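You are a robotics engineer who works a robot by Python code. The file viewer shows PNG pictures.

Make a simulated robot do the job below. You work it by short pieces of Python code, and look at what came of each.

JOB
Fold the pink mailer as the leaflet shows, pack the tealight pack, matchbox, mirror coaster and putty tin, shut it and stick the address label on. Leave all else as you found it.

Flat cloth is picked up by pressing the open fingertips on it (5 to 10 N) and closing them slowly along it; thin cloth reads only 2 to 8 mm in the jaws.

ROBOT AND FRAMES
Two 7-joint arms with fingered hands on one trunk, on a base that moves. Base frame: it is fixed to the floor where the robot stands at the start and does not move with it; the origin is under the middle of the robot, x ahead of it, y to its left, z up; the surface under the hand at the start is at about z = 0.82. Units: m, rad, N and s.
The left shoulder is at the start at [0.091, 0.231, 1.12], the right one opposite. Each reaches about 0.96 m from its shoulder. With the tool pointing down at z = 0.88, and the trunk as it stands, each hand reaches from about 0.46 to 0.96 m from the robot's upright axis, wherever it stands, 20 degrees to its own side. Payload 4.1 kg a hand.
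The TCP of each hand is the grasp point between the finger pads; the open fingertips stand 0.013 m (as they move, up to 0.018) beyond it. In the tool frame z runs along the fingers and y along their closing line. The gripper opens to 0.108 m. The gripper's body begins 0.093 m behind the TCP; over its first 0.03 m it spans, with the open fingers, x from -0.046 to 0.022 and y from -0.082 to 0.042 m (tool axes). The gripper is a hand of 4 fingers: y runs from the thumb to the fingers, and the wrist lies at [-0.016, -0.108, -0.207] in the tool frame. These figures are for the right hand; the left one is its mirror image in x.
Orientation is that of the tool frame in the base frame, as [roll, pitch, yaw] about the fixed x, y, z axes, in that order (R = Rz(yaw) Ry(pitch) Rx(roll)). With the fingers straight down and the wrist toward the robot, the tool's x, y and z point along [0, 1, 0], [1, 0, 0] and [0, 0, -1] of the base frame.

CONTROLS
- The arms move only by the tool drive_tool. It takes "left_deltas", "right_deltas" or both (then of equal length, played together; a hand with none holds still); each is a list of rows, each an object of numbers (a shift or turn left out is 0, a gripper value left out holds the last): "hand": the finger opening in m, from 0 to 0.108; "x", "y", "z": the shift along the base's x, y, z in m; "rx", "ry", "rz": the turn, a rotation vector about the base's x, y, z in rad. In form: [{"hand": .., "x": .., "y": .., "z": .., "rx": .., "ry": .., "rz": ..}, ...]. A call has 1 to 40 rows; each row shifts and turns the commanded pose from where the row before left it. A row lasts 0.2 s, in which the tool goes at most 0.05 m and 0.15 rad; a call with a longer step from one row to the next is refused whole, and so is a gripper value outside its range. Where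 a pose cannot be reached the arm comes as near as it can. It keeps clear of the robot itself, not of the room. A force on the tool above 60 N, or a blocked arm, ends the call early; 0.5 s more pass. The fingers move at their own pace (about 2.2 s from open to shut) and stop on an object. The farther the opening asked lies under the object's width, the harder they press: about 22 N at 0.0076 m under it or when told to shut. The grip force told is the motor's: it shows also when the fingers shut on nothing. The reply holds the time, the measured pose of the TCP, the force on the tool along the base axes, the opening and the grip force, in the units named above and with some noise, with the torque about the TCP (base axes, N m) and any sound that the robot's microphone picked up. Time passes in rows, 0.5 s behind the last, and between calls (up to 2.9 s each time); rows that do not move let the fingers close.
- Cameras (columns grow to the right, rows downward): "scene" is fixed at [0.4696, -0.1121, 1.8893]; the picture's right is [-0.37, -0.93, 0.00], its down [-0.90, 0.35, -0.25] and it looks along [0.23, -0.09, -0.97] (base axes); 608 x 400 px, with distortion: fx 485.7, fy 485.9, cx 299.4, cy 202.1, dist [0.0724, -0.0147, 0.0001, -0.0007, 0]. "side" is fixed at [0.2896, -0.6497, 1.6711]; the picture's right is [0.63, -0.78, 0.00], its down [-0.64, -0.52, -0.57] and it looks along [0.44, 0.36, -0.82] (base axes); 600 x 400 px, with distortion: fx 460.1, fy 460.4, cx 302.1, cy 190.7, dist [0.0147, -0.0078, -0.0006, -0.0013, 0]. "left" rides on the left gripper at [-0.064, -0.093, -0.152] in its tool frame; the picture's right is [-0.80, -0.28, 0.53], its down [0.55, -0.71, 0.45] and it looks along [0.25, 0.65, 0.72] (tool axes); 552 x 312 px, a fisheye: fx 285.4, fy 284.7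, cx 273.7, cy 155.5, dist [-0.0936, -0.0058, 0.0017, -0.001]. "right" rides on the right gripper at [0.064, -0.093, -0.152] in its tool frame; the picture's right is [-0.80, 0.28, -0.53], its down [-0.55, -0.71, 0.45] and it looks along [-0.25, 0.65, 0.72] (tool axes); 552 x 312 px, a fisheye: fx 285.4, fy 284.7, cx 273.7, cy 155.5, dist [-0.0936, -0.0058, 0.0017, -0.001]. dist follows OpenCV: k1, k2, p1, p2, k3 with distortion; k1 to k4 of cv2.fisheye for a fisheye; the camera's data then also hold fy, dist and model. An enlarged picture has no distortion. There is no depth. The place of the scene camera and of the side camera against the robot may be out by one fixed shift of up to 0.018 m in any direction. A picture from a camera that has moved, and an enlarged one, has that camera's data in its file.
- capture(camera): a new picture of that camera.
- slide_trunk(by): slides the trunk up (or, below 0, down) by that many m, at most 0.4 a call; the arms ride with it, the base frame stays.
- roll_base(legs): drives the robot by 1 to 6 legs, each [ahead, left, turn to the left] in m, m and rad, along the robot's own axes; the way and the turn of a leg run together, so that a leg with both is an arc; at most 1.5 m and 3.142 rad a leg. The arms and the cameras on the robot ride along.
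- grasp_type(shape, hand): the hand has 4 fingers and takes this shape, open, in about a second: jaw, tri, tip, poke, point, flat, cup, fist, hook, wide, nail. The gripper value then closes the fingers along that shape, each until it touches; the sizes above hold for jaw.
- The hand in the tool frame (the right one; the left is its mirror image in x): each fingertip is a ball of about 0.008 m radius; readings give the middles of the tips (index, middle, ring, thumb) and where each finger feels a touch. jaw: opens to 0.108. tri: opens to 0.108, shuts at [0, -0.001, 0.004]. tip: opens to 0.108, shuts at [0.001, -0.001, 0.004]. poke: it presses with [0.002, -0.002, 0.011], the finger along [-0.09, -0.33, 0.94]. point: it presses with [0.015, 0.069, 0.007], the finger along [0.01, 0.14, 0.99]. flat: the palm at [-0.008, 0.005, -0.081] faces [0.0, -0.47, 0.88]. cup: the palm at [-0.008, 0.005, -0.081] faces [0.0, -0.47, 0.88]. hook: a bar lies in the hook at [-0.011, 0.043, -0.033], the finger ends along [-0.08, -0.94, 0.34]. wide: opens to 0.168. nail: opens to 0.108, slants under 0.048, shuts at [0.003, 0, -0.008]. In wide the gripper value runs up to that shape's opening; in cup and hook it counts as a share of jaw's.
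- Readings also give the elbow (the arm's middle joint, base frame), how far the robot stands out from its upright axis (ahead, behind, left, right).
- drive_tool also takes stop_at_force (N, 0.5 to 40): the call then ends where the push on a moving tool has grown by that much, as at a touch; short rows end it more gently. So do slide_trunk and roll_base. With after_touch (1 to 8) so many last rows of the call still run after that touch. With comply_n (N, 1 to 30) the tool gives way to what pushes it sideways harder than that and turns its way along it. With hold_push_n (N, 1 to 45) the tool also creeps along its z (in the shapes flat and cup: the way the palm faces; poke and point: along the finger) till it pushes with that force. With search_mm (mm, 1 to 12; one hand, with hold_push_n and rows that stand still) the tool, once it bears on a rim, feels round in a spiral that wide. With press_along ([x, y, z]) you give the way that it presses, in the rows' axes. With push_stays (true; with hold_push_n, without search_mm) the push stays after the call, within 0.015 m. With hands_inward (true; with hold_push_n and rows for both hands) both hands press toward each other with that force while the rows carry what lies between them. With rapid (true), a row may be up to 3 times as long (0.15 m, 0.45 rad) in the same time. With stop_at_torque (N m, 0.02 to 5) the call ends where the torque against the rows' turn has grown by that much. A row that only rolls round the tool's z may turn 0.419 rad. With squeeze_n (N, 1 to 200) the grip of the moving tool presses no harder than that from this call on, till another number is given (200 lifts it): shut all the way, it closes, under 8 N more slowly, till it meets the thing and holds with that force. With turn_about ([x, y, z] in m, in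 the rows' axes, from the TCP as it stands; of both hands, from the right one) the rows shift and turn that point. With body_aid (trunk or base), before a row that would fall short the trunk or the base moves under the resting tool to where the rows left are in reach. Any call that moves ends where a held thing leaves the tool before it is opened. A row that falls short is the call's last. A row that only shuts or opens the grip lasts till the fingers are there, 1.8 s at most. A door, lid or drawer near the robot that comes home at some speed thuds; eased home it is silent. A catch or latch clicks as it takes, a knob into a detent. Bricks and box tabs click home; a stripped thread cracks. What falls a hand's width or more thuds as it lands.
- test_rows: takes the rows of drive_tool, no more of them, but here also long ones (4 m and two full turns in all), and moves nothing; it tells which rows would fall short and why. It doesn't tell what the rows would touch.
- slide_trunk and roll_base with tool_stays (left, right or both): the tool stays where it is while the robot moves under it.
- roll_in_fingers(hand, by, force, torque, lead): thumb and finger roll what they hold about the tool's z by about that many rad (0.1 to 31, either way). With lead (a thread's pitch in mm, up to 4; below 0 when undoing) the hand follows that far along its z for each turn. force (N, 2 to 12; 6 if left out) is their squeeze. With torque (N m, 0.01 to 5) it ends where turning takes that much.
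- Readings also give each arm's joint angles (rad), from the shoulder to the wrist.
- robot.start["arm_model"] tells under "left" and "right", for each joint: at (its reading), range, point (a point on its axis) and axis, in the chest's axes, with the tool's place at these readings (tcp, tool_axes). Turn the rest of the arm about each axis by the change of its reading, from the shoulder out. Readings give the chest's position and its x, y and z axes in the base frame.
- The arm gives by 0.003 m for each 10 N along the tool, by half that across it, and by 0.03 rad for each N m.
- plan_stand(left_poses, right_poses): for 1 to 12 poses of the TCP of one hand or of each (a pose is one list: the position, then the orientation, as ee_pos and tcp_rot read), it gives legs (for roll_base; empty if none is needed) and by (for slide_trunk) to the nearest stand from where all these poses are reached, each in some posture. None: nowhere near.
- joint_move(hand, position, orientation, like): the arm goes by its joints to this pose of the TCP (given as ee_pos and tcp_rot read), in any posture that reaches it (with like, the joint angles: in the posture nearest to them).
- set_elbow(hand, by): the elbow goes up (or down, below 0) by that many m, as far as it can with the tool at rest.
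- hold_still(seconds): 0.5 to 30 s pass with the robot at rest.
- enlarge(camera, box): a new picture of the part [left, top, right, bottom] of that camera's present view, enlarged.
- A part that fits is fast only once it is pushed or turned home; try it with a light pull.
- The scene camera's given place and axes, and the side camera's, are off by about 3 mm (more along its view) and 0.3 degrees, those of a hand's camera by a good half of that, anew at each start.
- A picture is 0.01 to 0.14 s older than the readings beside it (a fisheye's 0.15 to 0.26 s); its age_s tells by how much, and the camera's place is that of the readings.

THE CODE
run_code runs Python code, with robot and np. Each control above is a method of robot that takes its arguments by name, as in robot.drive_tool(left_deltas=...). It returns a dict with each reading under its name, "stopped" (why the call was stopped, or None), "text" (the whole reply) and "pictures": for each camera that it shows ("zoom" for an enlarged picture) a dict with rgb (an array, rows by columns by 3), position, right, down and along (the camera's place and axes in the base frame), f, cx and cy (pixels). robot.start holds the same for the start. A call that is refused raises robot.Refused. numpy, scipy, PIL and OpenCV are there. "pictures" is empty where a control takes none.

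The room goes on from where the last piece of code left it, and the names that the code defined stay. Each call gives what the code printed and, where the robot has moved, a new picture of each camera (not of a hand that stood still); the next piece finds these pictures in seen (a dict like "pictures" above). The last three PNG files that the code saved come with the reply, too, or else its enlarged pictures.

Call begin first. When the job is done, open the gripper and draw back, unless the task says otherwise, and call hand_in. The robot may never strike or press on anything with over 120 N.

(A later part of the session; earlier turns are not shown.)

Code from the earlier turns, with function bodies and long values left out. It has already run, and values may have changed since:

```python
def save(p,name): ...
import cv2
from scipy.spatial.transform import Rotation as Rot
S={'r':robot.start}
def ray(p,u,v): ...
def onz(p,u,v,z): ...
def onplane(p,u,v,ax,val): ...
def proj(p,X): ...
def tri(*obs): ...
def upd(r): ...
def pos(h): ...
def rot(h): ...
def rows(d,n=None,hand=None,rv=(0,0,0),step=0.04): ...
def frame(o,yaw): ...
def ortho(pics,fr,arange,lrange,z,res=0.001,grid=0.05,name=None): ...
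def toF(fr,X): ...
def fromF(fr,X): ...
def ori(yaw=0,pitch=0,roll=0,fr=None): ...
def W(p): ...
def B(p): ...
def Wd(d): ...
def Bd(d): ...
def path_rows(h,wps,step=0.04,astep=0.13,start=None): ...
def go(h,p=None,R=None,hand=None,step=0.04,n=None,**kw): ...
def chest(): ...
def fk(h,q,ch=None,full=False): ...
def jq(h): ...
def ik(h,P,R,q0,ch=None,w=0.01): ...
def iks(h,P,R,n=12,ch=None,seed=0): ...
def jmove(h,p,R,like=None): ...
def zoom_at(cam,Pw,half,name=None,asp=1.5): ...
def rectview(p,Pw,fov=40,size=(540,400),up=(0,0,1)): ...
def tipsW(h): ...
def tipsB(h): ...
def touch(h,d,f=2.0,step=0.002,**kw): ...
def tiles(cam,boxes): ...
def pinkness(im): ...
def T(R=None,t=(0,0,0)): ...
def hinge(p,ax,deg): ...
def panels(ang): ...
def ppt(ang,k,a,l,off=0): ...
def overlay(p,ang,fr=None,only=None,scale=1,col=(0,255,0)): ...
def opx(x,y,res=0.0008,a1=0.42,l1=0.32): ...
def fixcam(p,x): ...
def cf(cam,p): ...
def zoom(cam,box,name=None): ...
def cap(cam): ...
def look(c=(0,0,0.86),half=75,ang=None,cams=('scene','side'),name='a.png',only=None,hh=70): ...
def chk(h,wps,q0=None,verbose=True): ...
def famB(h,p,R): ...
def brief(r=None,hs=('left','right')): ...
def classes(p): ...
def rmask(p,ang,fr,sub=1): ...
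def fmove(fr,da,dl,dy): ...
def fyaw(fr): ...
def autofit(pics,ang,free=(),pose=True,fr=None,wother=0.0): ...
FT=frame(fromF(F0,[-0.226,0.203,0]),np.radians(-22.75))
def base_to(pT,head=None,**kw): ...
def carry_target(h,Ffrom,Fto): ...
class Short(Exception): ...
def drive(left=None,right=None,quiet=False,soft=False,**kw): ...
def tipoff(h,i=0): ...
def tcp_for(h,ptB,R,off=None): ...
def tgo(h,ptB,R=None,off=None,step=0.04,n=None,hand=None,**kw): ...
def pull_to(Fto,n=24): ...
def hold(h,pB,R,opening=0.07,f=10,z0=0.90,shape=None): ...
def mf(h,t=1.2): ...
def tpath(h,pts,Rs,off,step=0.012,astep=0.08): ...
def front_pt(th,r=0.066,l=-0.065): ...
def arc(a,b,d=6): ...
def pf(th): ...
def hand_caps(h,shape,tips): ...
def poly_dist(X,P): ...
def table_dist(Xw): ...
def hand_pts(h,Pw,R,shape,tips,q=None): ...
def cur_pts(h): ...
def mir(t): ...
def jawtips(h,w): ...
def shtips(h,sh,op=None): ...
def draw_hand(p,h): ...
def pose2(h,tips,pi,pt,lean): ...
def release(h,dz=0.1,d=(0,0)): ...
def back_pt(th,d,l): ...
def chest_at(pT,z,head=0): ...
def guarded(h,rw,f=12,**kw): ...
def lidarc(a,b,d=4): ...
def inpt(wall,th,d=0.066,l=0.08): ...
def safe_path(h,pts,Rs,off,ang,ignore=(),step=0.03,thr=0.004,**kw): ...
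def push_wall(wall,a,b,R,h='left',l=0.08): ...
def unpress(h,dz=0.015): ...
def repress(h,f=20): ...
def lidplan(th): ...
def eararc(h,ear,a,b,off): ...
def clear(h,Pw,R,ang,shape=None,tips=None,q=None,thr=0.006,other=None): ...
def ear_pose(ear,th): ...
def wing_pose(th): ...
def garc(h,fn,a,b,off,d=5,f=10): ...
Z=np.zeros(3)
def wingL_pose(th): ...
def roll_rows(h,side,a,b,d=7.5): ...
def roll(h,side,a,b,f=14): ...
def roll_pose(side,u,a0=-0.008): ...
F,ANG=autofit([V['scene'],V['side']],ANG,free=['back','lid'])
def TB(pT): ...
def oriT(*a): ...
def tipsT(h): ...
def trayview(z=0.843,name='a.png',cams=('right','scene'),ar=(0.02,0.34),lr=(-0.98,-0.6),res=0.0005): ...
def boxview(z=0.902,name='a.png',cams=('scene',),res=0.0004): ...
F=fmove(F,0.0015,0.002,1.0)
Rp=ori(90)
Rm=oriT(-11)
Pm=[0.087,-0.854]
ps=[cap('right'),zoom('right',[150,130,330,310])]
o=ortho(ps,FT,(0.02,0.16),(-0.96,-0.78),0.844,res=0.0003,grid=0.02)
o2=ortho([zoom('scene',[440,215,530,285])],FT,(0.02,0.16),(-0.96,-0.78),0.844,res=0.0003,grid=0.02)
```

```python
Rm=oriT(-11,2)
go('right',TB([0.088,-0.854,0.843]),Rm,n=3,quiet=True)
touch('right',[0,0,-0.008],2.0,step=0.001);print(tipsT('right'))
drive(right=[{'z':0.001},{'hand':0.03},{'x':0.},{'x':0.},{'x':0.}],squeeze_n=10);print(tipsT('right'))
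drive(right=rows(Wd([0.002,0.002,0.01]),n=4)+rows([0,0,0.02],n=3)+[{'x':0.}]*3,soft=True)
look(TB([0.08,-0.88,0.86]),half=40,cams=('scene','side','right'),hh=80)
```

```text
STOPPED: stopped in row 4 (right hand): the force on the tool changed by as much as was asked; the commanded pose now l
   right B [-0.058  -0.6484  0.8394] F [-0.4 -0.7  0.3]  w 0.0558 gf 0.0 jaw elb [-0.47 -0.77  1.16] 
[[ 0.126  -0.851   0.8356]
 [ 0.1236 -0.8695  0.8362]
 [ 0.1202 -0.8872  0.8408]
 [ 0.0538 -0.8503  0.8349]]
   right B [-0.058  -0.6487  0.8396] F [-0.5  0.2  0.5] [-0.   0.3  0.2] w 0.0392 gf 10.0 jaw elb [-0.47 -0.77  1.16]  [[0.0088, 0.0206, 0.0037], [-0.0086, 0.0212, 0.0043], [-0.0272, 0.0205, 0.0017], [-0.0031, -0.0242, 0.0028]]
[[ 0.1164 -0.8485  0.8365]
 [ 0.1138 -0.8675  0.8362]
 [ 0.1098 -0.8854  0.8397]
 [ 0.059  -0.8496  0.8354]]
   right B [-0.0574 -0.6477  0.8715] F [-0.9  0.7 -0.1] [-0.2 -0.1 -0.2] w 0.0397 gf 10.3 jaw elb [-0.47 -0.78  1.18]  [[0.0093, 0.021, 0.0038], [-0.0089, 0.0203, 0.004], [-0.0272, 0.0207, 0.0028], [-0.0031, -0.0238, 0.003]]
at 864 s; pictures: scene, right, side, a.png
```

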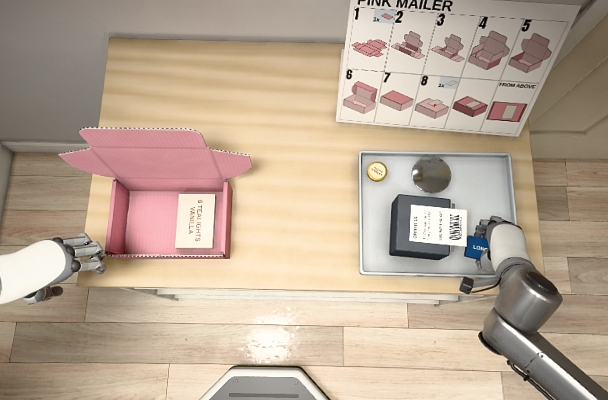

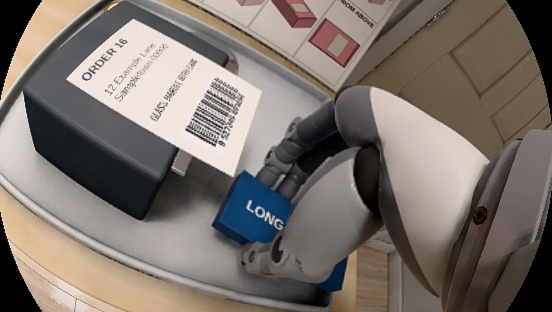

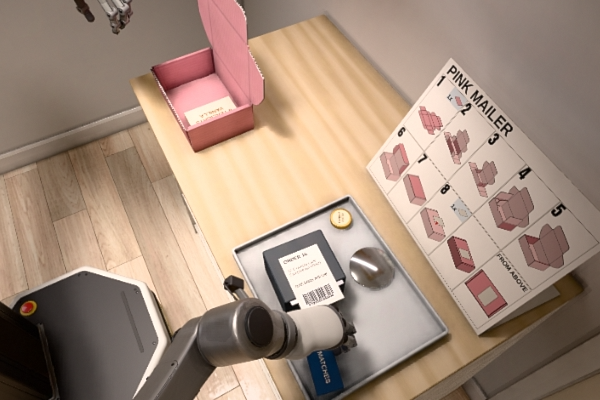

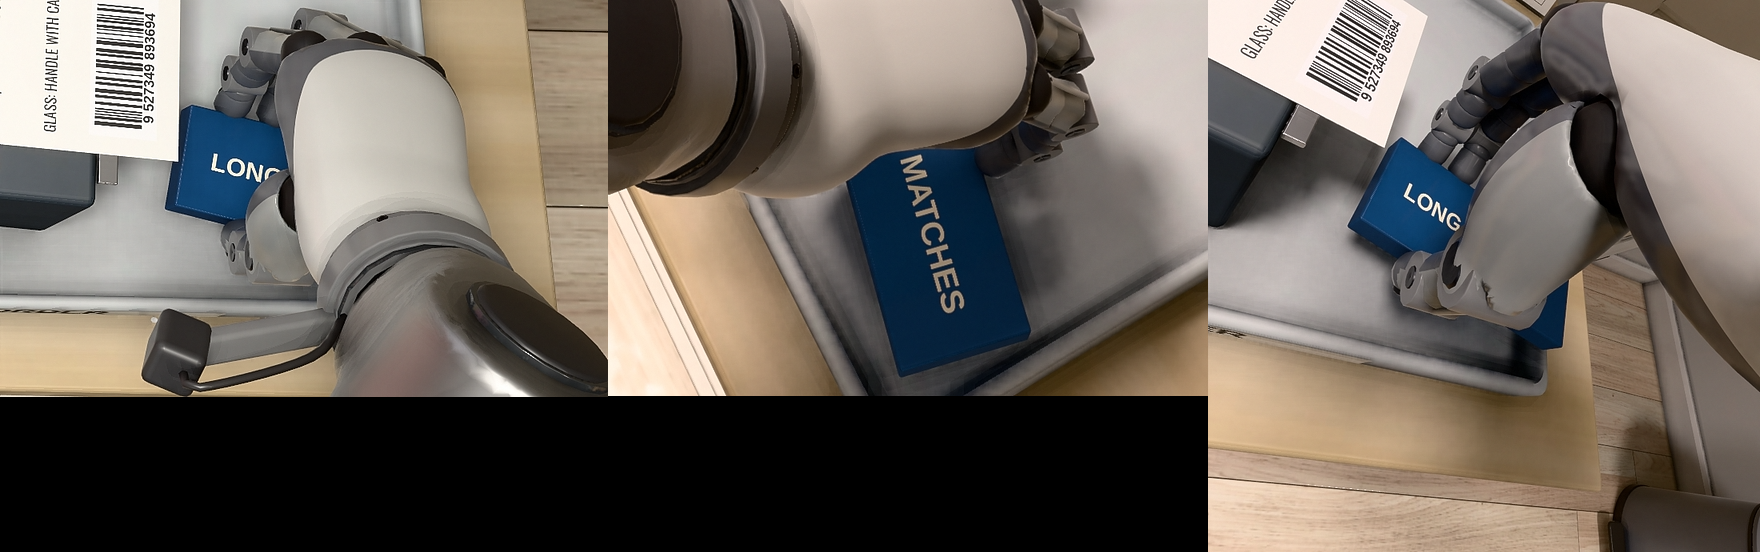

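```python
go('left',[-0.10,0.28,1.07],ori(-60),quiet=True)
Rp=ori(90,2)
safe_path('right',[TB([0.085,-0.875,0.885]),TB([0.085,-0.875,0.97]),TB([0.09,-0.55,0.97]),[-0.045,-0.25,0.96],[-0.04,0.0,0.955],[-0.024,0.046,0.95]],[Rm,Rm,oriT(55,2),Rp,Rp,Rp],Z,ANG,step=0.025)
print(clear('right',W([-0.024,0.046,0.837]),Rp,ANG,tips=jawtips('right',0.052),thr=0.015))
boxview(z=0.955,cams=('scene','right'))
```

```text
right B [-0.024  0.049  0.95 ] F [ 1.5 -0.3  1. ]  w 0.0388 gf 10.0 jaw elb [-0.15 -0.38  1.15]  [[0.009, 0.0214, 0.0039], [-0.0088, 0.0214, 0.0039], [-0.026, 0.02, 0.0054], [-0.003, -0.0237, 0.0036]]
{'f0/feL': 7, 'f0/outL': 9, 'f0/ridL': 13, 'f0/inL': 3, 'f0/base': 2, 'f0/table': 5, 'f1/feL': 8, 'f1/outL': 10, 'f1/ridL': 13, 'f1/inL': 4, 'f1/base': 2, 'f1/table': 5, 'f2/feL': 13, 'f2/beL': 9, 'f2/outL': 11, 'f2/ridL': 13, 'f2/inL': 5, 'f2/base': 6, 'f2/table': 9, 'thumb/base': 2, 'thumb/table': 4}
at 874 s; pictures: scene, right, left, side, a.png
```

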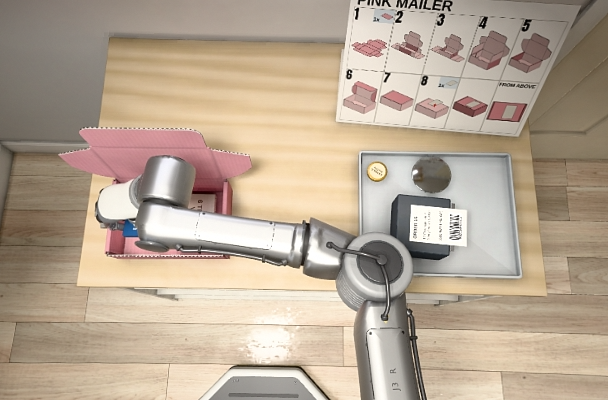

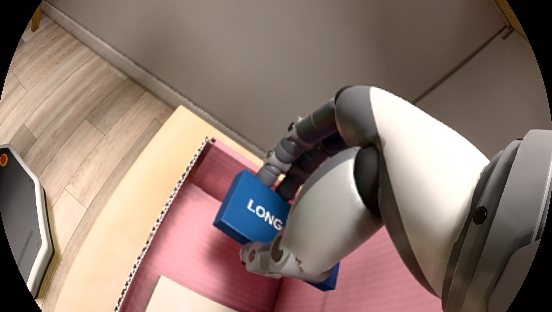

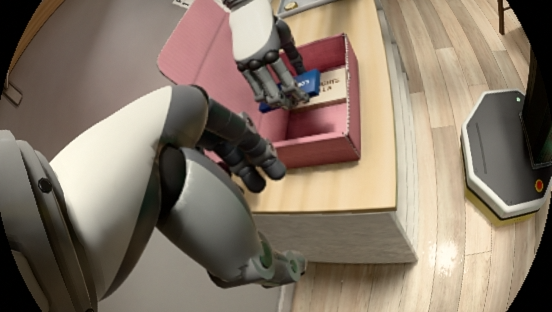

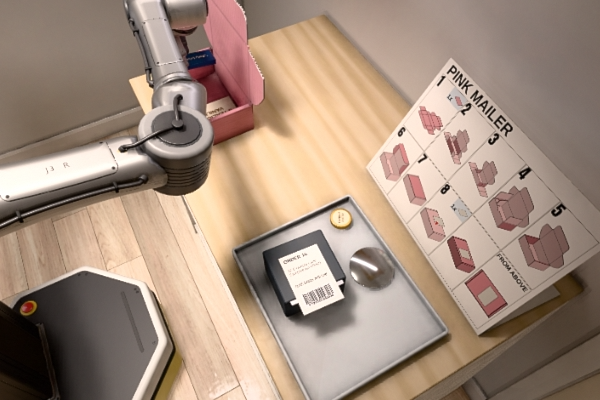

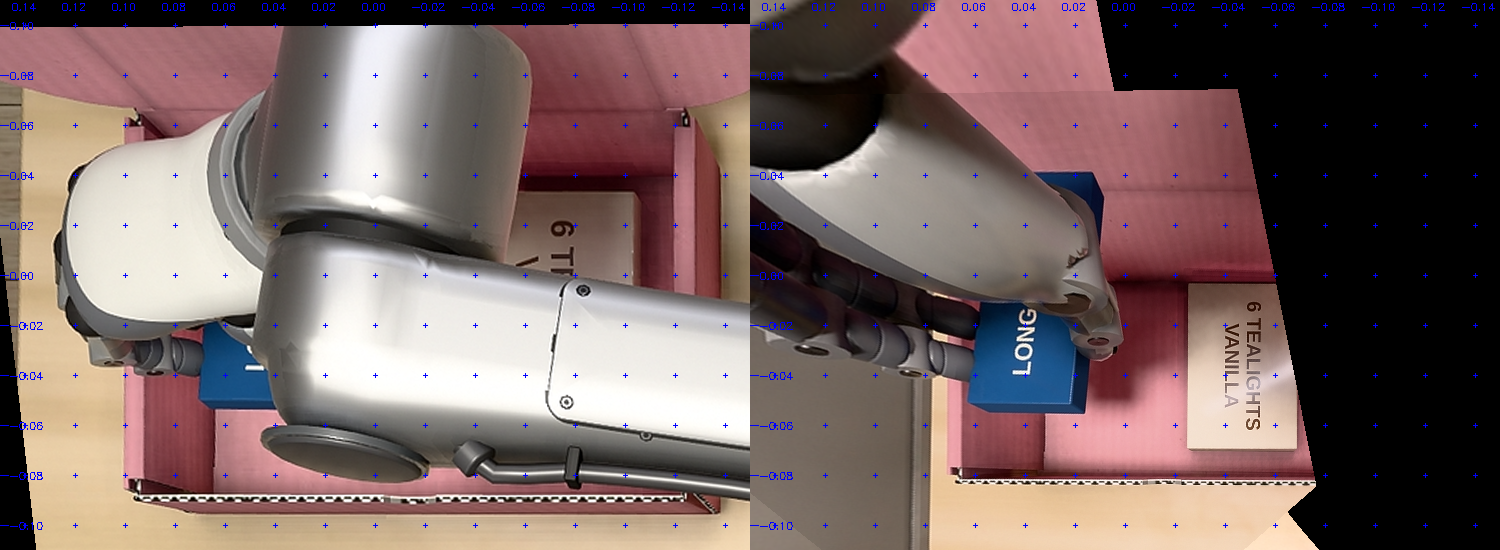

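```python
drive(right=path_rows('right',[(W([-0.022,0.044,0.945]),Rp,None,2)]),quiet=True)
guarded('right',path_rows('right',[(W([-0.022,0.044,0.865]),Rp)],step=0.01),f=3)
touch('right',[0,0,-0.03],3.0,step=0.001);print(tipsB('right'))
look((0,0.04,0.84),half=50,cams=('left','right'),hh=70)
```

```text
STOPPED: stopped in row 29 (right hand): the force on the tool changed by as much as was asked; the commanded pose now 
   right B [-0.0217  0.0416  0.8382] F [-0.1  0.4  1.8]  w 0.0387 gf 10.0 jaw elb [-0.17 -0.38  1.09]  [[0.0092, 0.0213, 0.0036], [-0.0087, 0.0213, 0.003], [-0.0279, 0.0201, 0.0041], [-0.0029, -0.024, 0.0024]]
[[-0.0299  0.0674  0.8347]
 [-0.0126  0.0684  0.8353]
 [ 0.0057  0.0655  0.8391]
 [-0.0186  0.0109  0.834 ]]
at 886 s; pictures: scene, right, side, a.png
```

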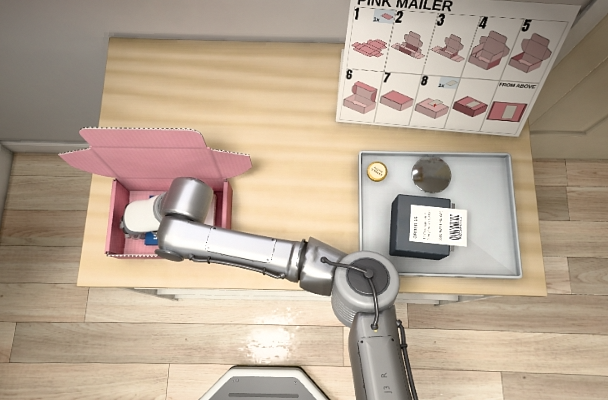

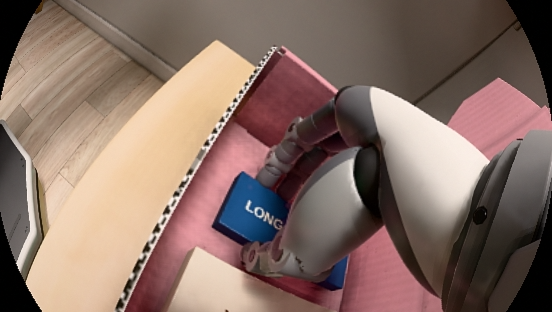

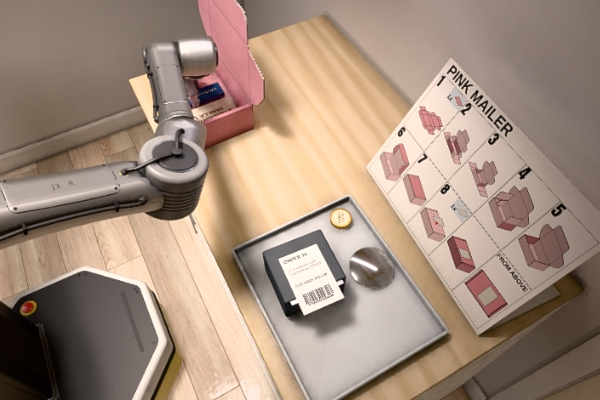

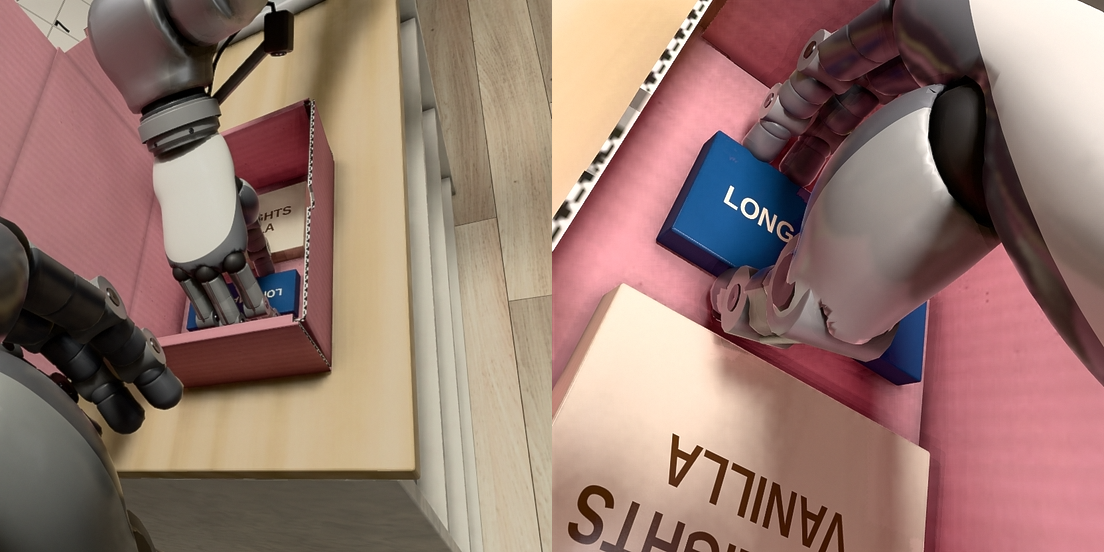

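```python
drive(right=[{'hand':0.046},{'x':0.},{'x':0.}]);drive(right=rows([0,0,0.02],n=3)+rows([0,0,0.12],n=6),quiet=True)
upd(robot.grasp_type(shape='poke',hand='right'));upd(robot.hold_still(seconds=0.8));PK=np.array(S['r']['right_fingertips'])
go('right',[-0.02,-0.2,1.0],ori(80,15),quiet=True)
boxview(z=0.84)
R=ori(90,20)
for l in(0.078,0.04): print(clear('right',tcp_for('right',[0.004,l,0.836],R,PK[0]),R,ANG,thr=0.015))
```

```text
right B [-0.0218  0.0415  0.8381] F [0.7 0.1 0.1] [-0.1  0.1  0.6] w 0.0466 gf 0.1 jaw elb [-0.17 -0.38  1.09] 
{'f0/feL': 11, 'f0/beL': 11, 'f0/outL': 12, 'f0/ridL': 13, 'f0/inL': 6, 'f0/base': 4, 'f0/table': 7, 'f1/beL': 12, 'f1/outL': 14, 'f1/ridL': 13, 'f1/inL': 8, 'f2/beL': 12, 'f2/outL': 14, 'f2/ridL': 14, 'f2/inL': 8}
{'f0/base': 4, 'f0/table': 7}
at 894 s; pictures: scene, right, side, a.png
```

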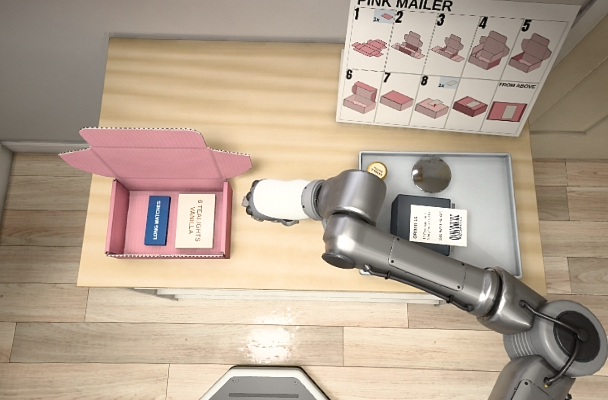

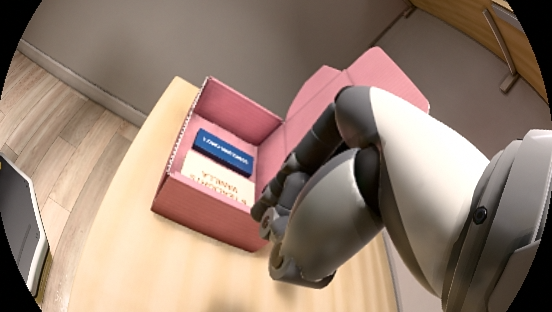

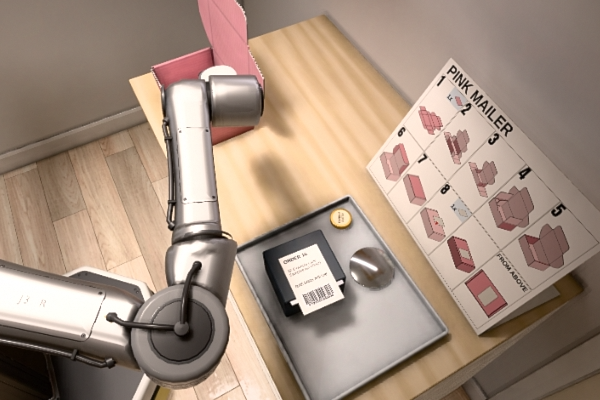

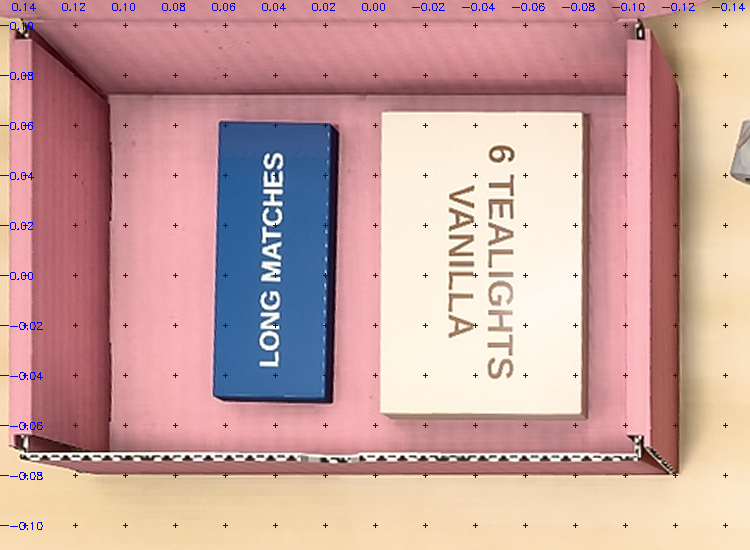

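```python
safe_path('right',[[-0.01,0.0,0.96],[0.003,0.078,0.94],[0.005,0.078,0.835]],[R,R,R],PK[0],ANG,step=0.02,thr=0.002)
guarded('right',tpath('right',[[0.005,0.042,0.835]],[R],PK[0],step=0.004),f=4);print(tipsB('right')[0])
safe_path('right',[[0.005,0.052,0.838],[0.0,0.052,0.95],[-0.04,-0.25,0.98]],[R,R,ori(70,10)],PK[0],ANG,step=0.03,thr=0.002,quiet=True)
boxview(z=0.84)
```

```text
right B [0.0113 0.0754 0.8397] F [ 0.1  1.1 -0.1]  w 0.0 gf 0.1 poke elb [-0.19 -0.36  1.05] 
[0.0015 0.0437 0.8331]
at 905 s; pictures: scene, right, side, a.png
```

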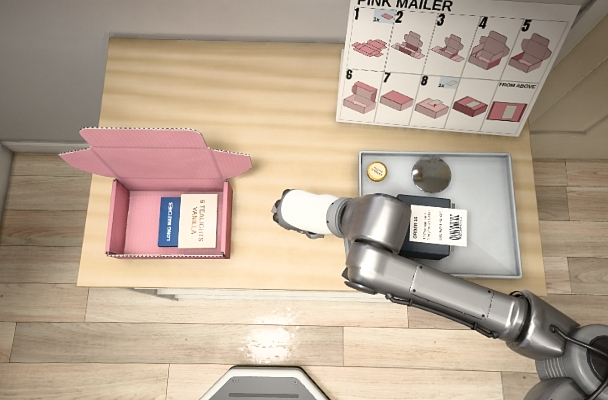

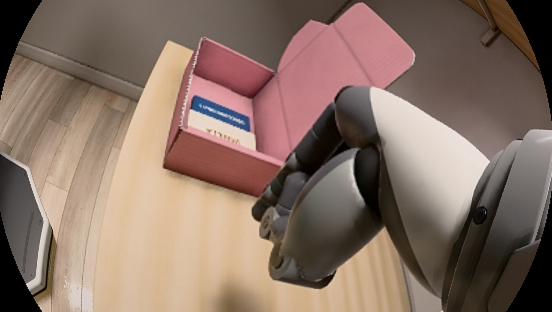

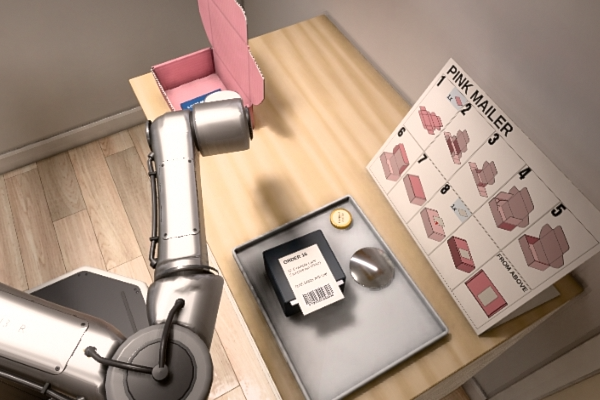

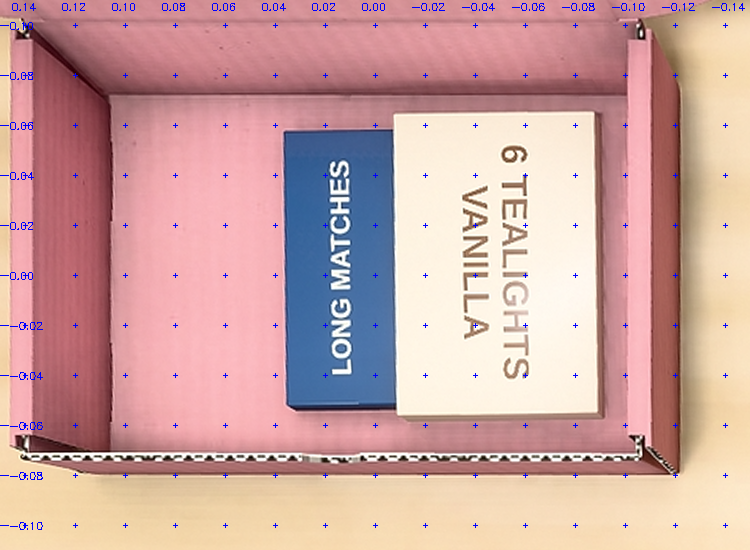

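```python
go('right',TB([0.05,-0.62,1.05]),oriT(60,10),quiet=True)
go('left',[-0.17,0.28,1.07],ori(-70),quiet=True,soft=True)
base_to((-0.45,-0.60))
upd(robot.grasp_type(shape='jaw',hand='right'))
R=oriT(80,35)
safe_path('right',[TB([0.2,-0.92,1.0]),TB([0.25,-0.92,0.90])],[R,R],Z,ANG,step=0.03)
c_=fromF(FT,[0.263,-0.772,0.828])
z=rectview(zoom_at('right',c_,45,asp=1.5),c_,fov=22,size=(1100,600));save(z,'a.png');ZM=z
print(toF(FT,z['position']))
```

```text
left B [-0.1497  0.0512  1.0711] F [ 0.2 -0.5  0.8]  w 0.0544 gf 0.0 jaw elb [-0.49  0.22  1.15] 
   right B [-0.0761 -0.6472  1.0511] F [-0.4  0.6  0.5]  w 0.0 gf 0.1 poke elb [-0.4  -1.    1.26] 
base in table frame [-0.447  -0.6044  0.    ] 0.6338291079502234
   right B [ 0.1015 -0.7184  0.9001] F [-0.1 -0.8  0.5]  w 0.1059 gf 0.0 jaw elb [-0.26 -0.88  1.08] 
[ 0.1601 -1.0699  0.9717]
at 914 s; pictures: scene, right, left, side, a.png
```

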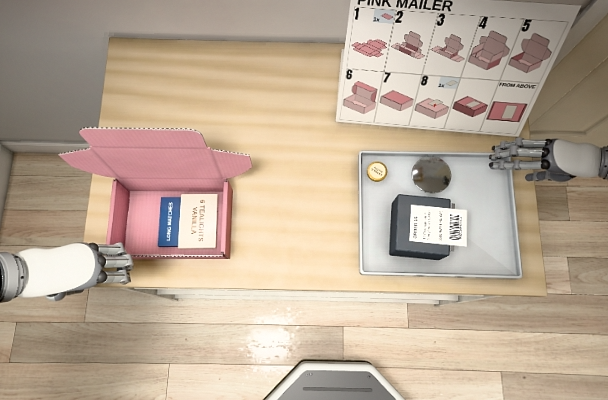

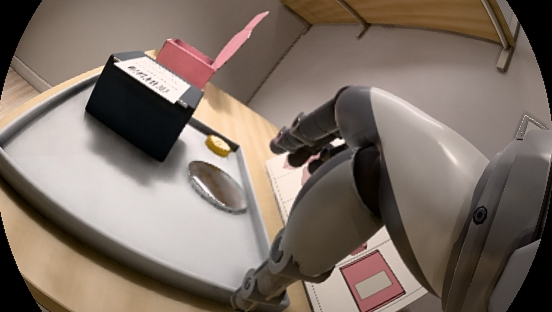

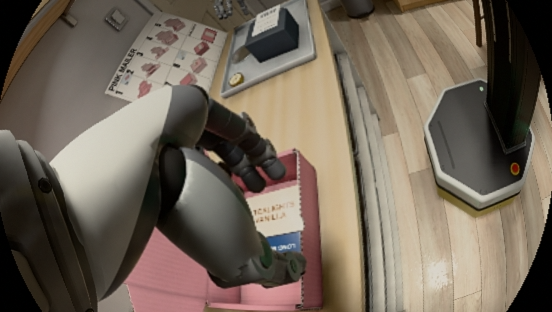

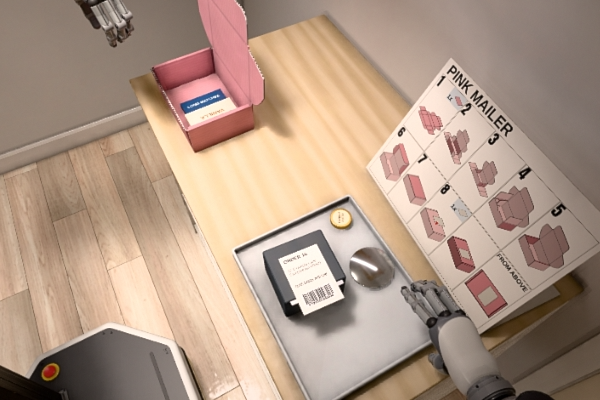

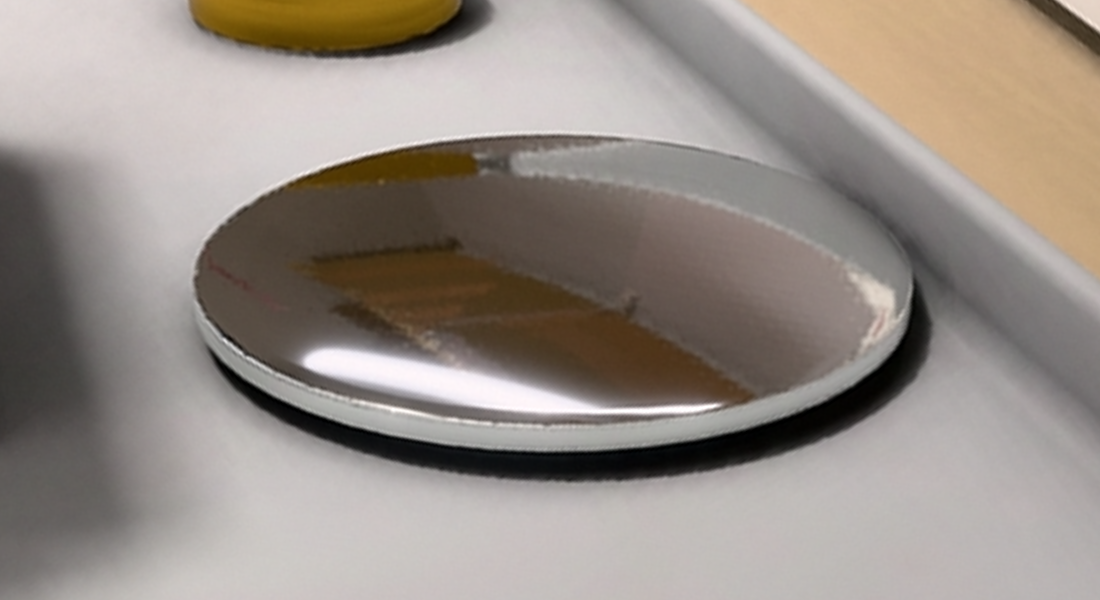

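```python
upd(robot.grasp_type(shape='tri',hand='right'))
R=oriT(90,0)
safe_path('right',[TB([0.255,-0.88,0.95]),TB([0.261,-0.772,0.93])],[oriT(90,10),R],Z,ANG,step=0.025,quiet=True)
for w in(0.086,0.10):
    drive(right=[{'hand':w}]*4,quiet=True);print(w,S['r']['right_grip_width'],S['r']['right_fingertips'])
safe_path('right',[TB([0.261,-0.772,0.86])],[R],Z,ANG,step=0.015,ignore=('tray',));print(tipsT('right'))
ps=[cap('right'),zoom('right',[180,130,340,290])]
o=ortho(ps,FT,(0.19,0.33),(-0.86,-0.69),0.8305,res=0.0003,grid=0.02);o2=ortho([zoom('scene',[395,145,475,205])],FT,(0.19,0.33),(-0.86,-0.69),0.8305,res=0.0003,grid=0.02)
for im in(o,o2): cv2.circle(im,(int((-0.69+0.772)/0.0003),int((0.33-0.263)/0.0003)),int(0.044/0.0003),(0,255,0),1)
save(np.hstack([o,o2]),'a.png')
```

```text
0.086 0.0832 [[0.0093, 0.0514, 0.004], [-0.0102, 0.0509, 0.0043], [-0.027, -0.0082, -0.0595], [-0.0062, -0.0504, 0.002]]
0.1 0.098 [[0.0104, 0.0579, 0.0039], [-0.0095, 0.0578, 0.003], [-0.027, -0.0082, -0.0595], [-0.0071, -0.0576, 0.002]]
   right B [ 0.1134 -0.5705  0.8605] F [ 0.2 -0.3 -0.5]  w 0.098 gf 0.1 tri elb [-0.19 -0.81  1.11] 
[[ 0.2495 -0.7135  0.8567]
 [ 0.269  -0.7135  0.8563]
 [ 0.2868 -0.7797  0.92  ]
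 [ 0.2669 -0.829   0.8584]]
at 922 s; pictures: scene, right, side, a.png
```

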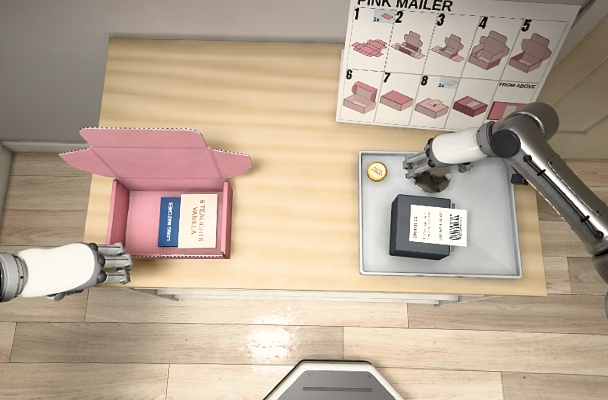

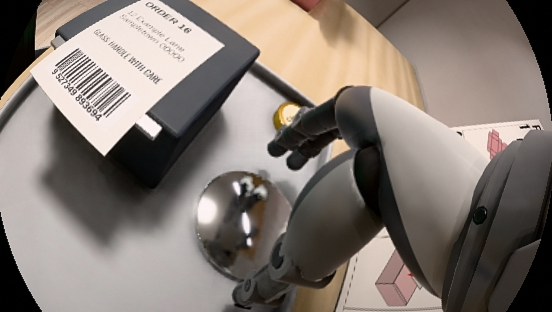

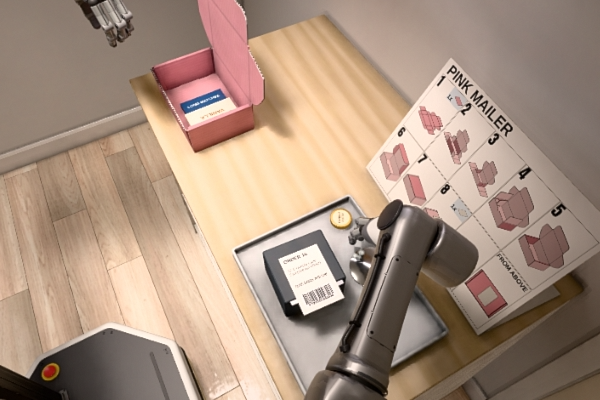

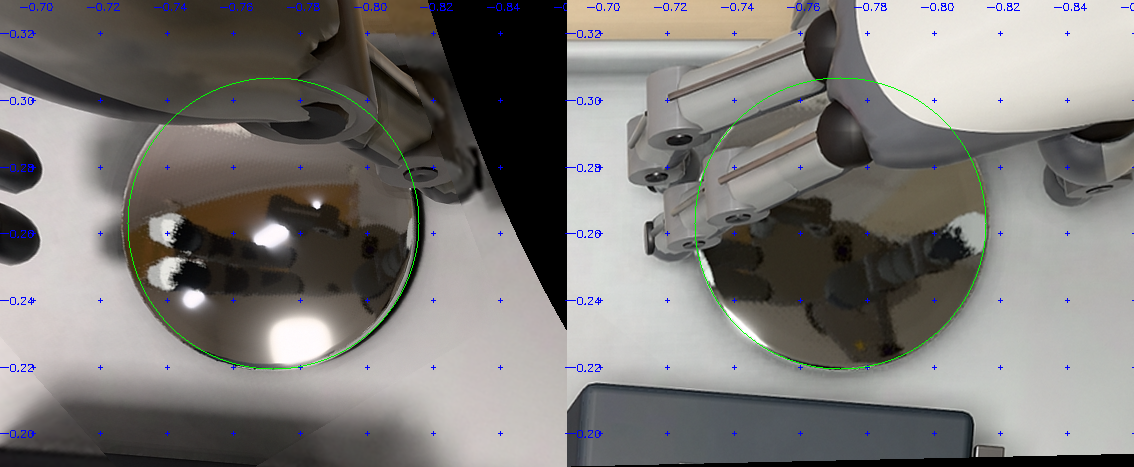

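```python
R=oriT(90,1)
go('right',TB([0.2605,-0.7715,0.848]),R,n=3,quiet=True)
touch('right',[0,0,-0.018],2.0,step=0.001);print(tipsT('right'))
drive(right=[{'x':0.}]*4,hold_push_n=4);print(tipsT('right'))
drive(right=[{'hand':0.07},{'x':0.},{'x':0.},{'x':0.},{'x':0.}],hold_push_n=4,squeeze_n=8);print(tipsT('right'))
r=drive(right=rows([0,0,0.008],n=4)+[{'x':0.}]*4,soft=True);print(tipsT('right'))
look(TB([0.263,-0.772,0.83]),half=28,cams=('scene','side','right'),hh=60)
```

```text
STOPPED: stopped in row 14 (right hand): the force on the tool changed by as much as was asked; the commanded pose now 
   right B [ 0.1148 -0.5709  0.8379] F [-0.1  0.2  1.2]  w 0.098 gf 0.0 tri elb [-0.19 -0.81  1.1 ]  [-, [-0.0141, 0.0602, 0.0131], -, -]
[[ 0.2507 -0.7139  0.8351]
 [ 0.2702 -0.7138  0.8347]
 [ 0.2883 -0.7811  0.8972]
 [ 0.2684 -0.8294  0.8348]]
   right B [ 0.1152 -0.5707  0.8379] F [-1.1 -0.8  4.2] [-0.5 -0.3  4.4] w 0.0979 gf 0.0 tri elb [-0.2  -0.81  1.1 ]  [-, [-0.0109, 0.0592, 0.013], -, [-0.007, -0.0582, 0.01]]
[[ 0.2512 -0.7137  0.8353]
 [ 0.2712 -0.714   0.835 ]
 [ 0.2886 -0.7812  0.8972]
 [ 0.2688 -0.8292  0.8346]]
   right B [ 0.1137 -0.5691  0.8391] F [-0.9 -0.   4.4] [0.2 0.2 4.5] w 0.0826 gf 5.2 tri elb [-0.19 -0.8   1.1 ]  [[0.0099, 0.0418, 0.0066], [-0.0078, 0.0414, 0.0066], -, [-0.0049, -0.0469, 0.0073]]
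[[ 0.2508 -0.7228  0.8358]
 [ 0.2696 -0.7226  0.8354]
 [ 0.2867 -0.7791  0.9042]
 [ 0.2659 -0.8208  0.835 ]]
   right B [ 0.1135 -0.5709  0.8444] F [0.2 0.2 2. ] [ 0.1 -0.6  2.5] w 0.0672 gf 0.8 tri elb [-0.19 -0.81  1.1 ]  [-, [-0.0079, 0.0401, 0.0126], -, [-0.0039, -0.0407, 0.0113]]
[[ 0.2515 -0.73    0.8413]
 [ 0.269  -0.7309  0.8413]
 [ 0.287  -0.7794  0.9076]
 [ 0.2634 -0.8128  0.8412]]
at 931 s; pictures: scene, right, side, a.png
```

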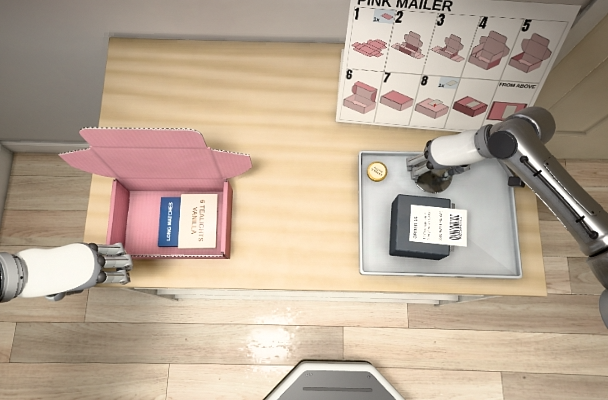

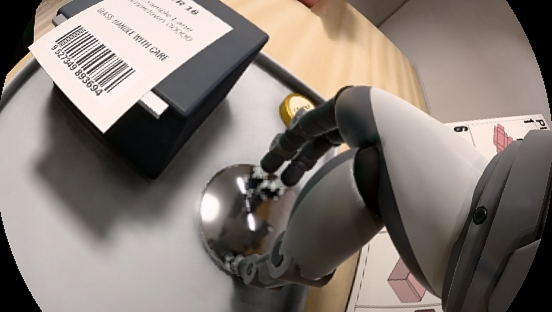

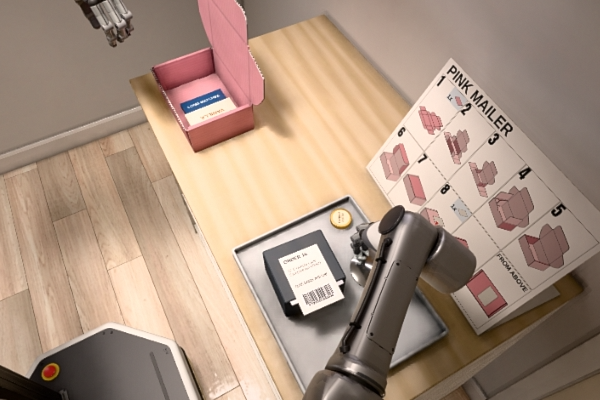

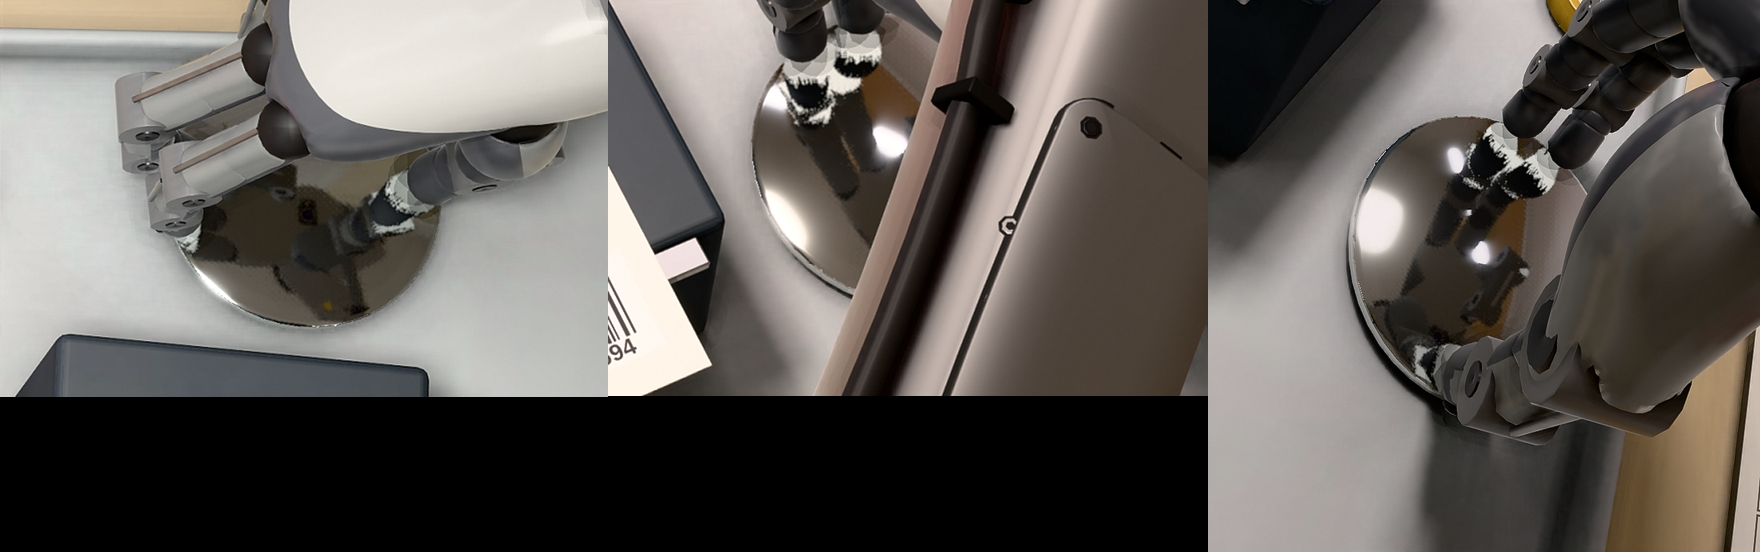

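```python
drive(right=rows([0,0,0.008],n=2)+[{'hand':0.10}]*3,quiet=True,soft=True)
def pinch_disc(cT,R,press=4):
    go('right',TB([cT[0]-0.003,cT[1],0.848]),R,n=3,quiet=True)
    touch('right',[0,0,-0.018],2.0,step=0.001,quiet=True)
    drive(right=[{'x':0.}]*4,hold_push_n=press,quiet=True)
    drive(right=[{'hand':0.07},{'x':0.},{'x':0.},{'x':0.},{'x':0.}],hold_push_n=press,squeeze_n=8);print(tipsT('right')[[0,1,3]],tipoff('right',3))
pinch_disc((0.2635,-0.7715),oriT(90,1),5)
def turn_rows(h,pivotW,rv,n,extra=(0,0,0)):
    P0,R0_=pos(h),rot(h);wps=[]
    for i in range(1,n+1):
        Q=Rot.from_rotvec(np.array(rv)*i/n);wps.append((pivotW+Q.apply(P0-pivotW)+np.array(extra)*i/n,Q*R0_))
    return path_rows(h,wps)
piv=tipsW('right')[:2].mean(0);axA=FT[1][:,0]
r=drive(right=turn_rows('right',piv,-axA*np.radians(8),8,(0,0,-0.0005))+[{'x':0.}]*3,soft=True);print(tipsT('right')[[0,1,3]])
look(TB([0.263,-0.772,0.83]),half=28,cams=('scene','side','right'),hh=60)
```

```text
STOPPED: stopped in row 13 (right hand): the force on the tool changed by as much as was asked; the commanded pose now 
   right B [ 0.1134 -0.5704  0.8378] F [-0.1  0.3  0. ]  w 0.1001 gf 0.0 tri elb [-0.19 -0.81  1.1 ]  [-, [-0.0141, 0.0608, 0.0132], -, -]
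   right B [ 0.1141 -0.5705  0.8388] F [ 1.7 -0.3  4.8] [ 0.1 -0.2  5.4] w 0.083 gf 5.1 tri elb [-0.19 -0.81  1.1 ]  [[0.0092, 0.0409, 0.0069], [-0.0101, 0.0444, 0.0098], -, [-0.0041, -0.0483, 0.0079]]
[[ 0.2522 -0.7231  0.8357]
 [ 0.2694 -0.7236  0.8356]
 [ 0.2668 -0.8216  0.8357]] [-0.0063 -0.0502  0.0024]
STOPPED: stopped in row 9 (right hand): the held thing left the tool; the commanded pose is now the measured one
   right B [ 0.1137 -0.5698  0.8417] F [-0.8 -1.1  2.1]  w 0.0703 gf 0.1 tri elb [-0.19 -0.8   1.11]  [[0.0141, 0.0463, 0.012], [-0.0138, 0.0425, 0.0137], -, -]
[[ 0.2507 -0.7288  0.8332]
 [ 0.269  -0.7284  0.8333]
 [ 0.2653 -0.8139  0.8423]]
at 942 s; pictures: scene, right, side, a.png
```

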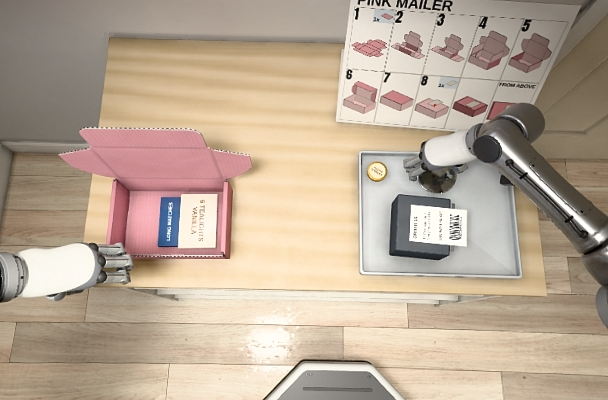

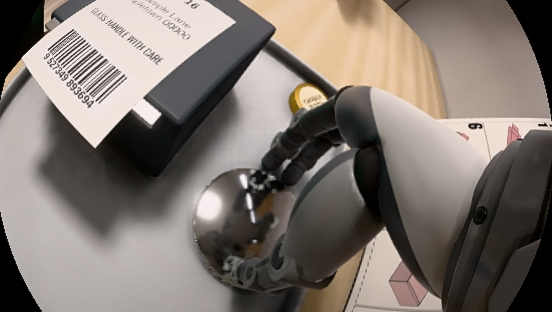

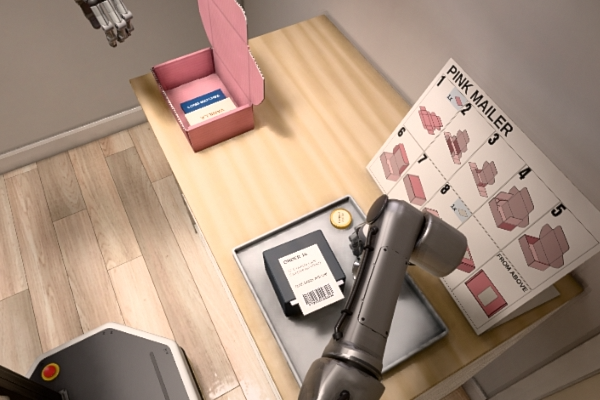

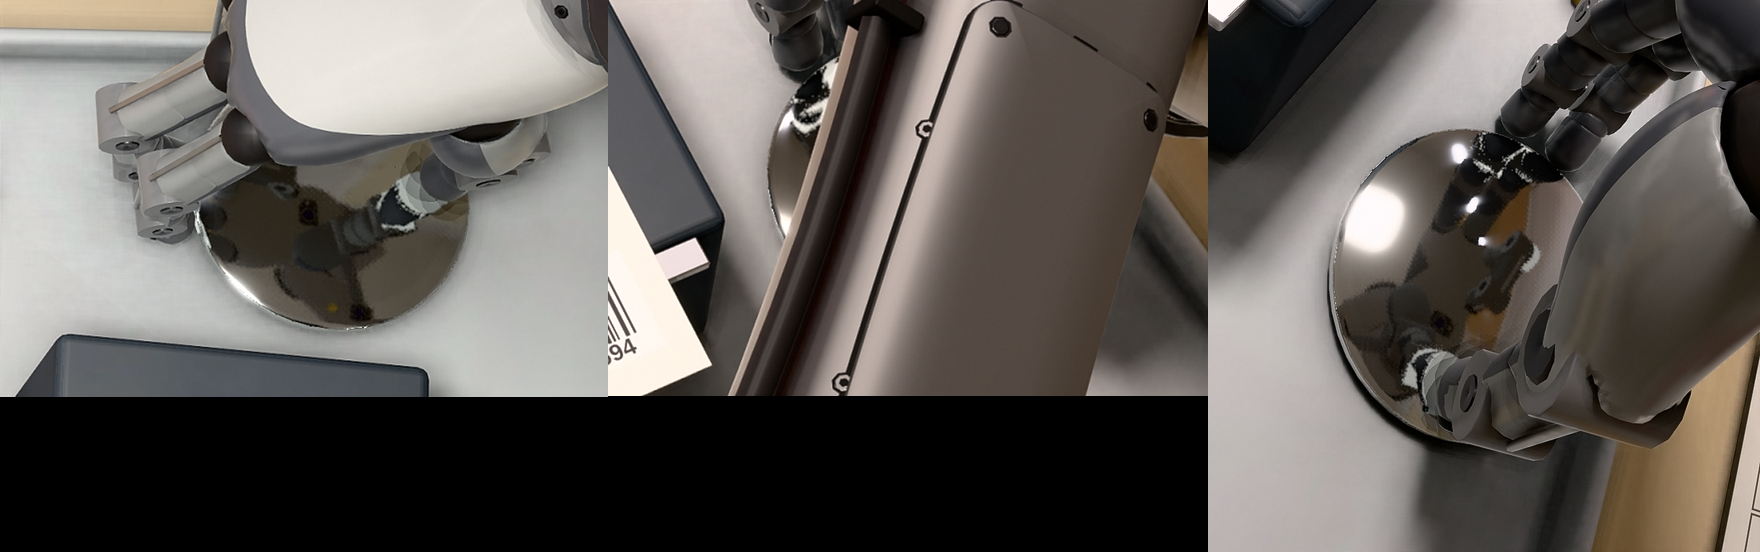

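```python
drive(right=[{'z':0.0008}],quiet=True,soft=True)
d=fromF(FT,[-0.006,-0.094,0])-fromF(FT,[0,0,0])
guarded('right',rows(d,n=24),f=5)
drive(right=rows(FT[1]@np.array([0,0.006,0.006]),n=2)+rows([0,0,0.12],n=6),quiet=True)
go('right',TB([0.10,-0.99,0.99]),oriT(10),quiet=True)
trayview(z=0.832,ar=(0.1,0.34),lr=(-0.98,-0.6))
p=cap('right');save(cv2.resize(p['rgb'],None,fx=2,fy=2),'b.png');RB=p
```

```text
at 952 s; pictures: scene, right, side, a.png, b.png
```

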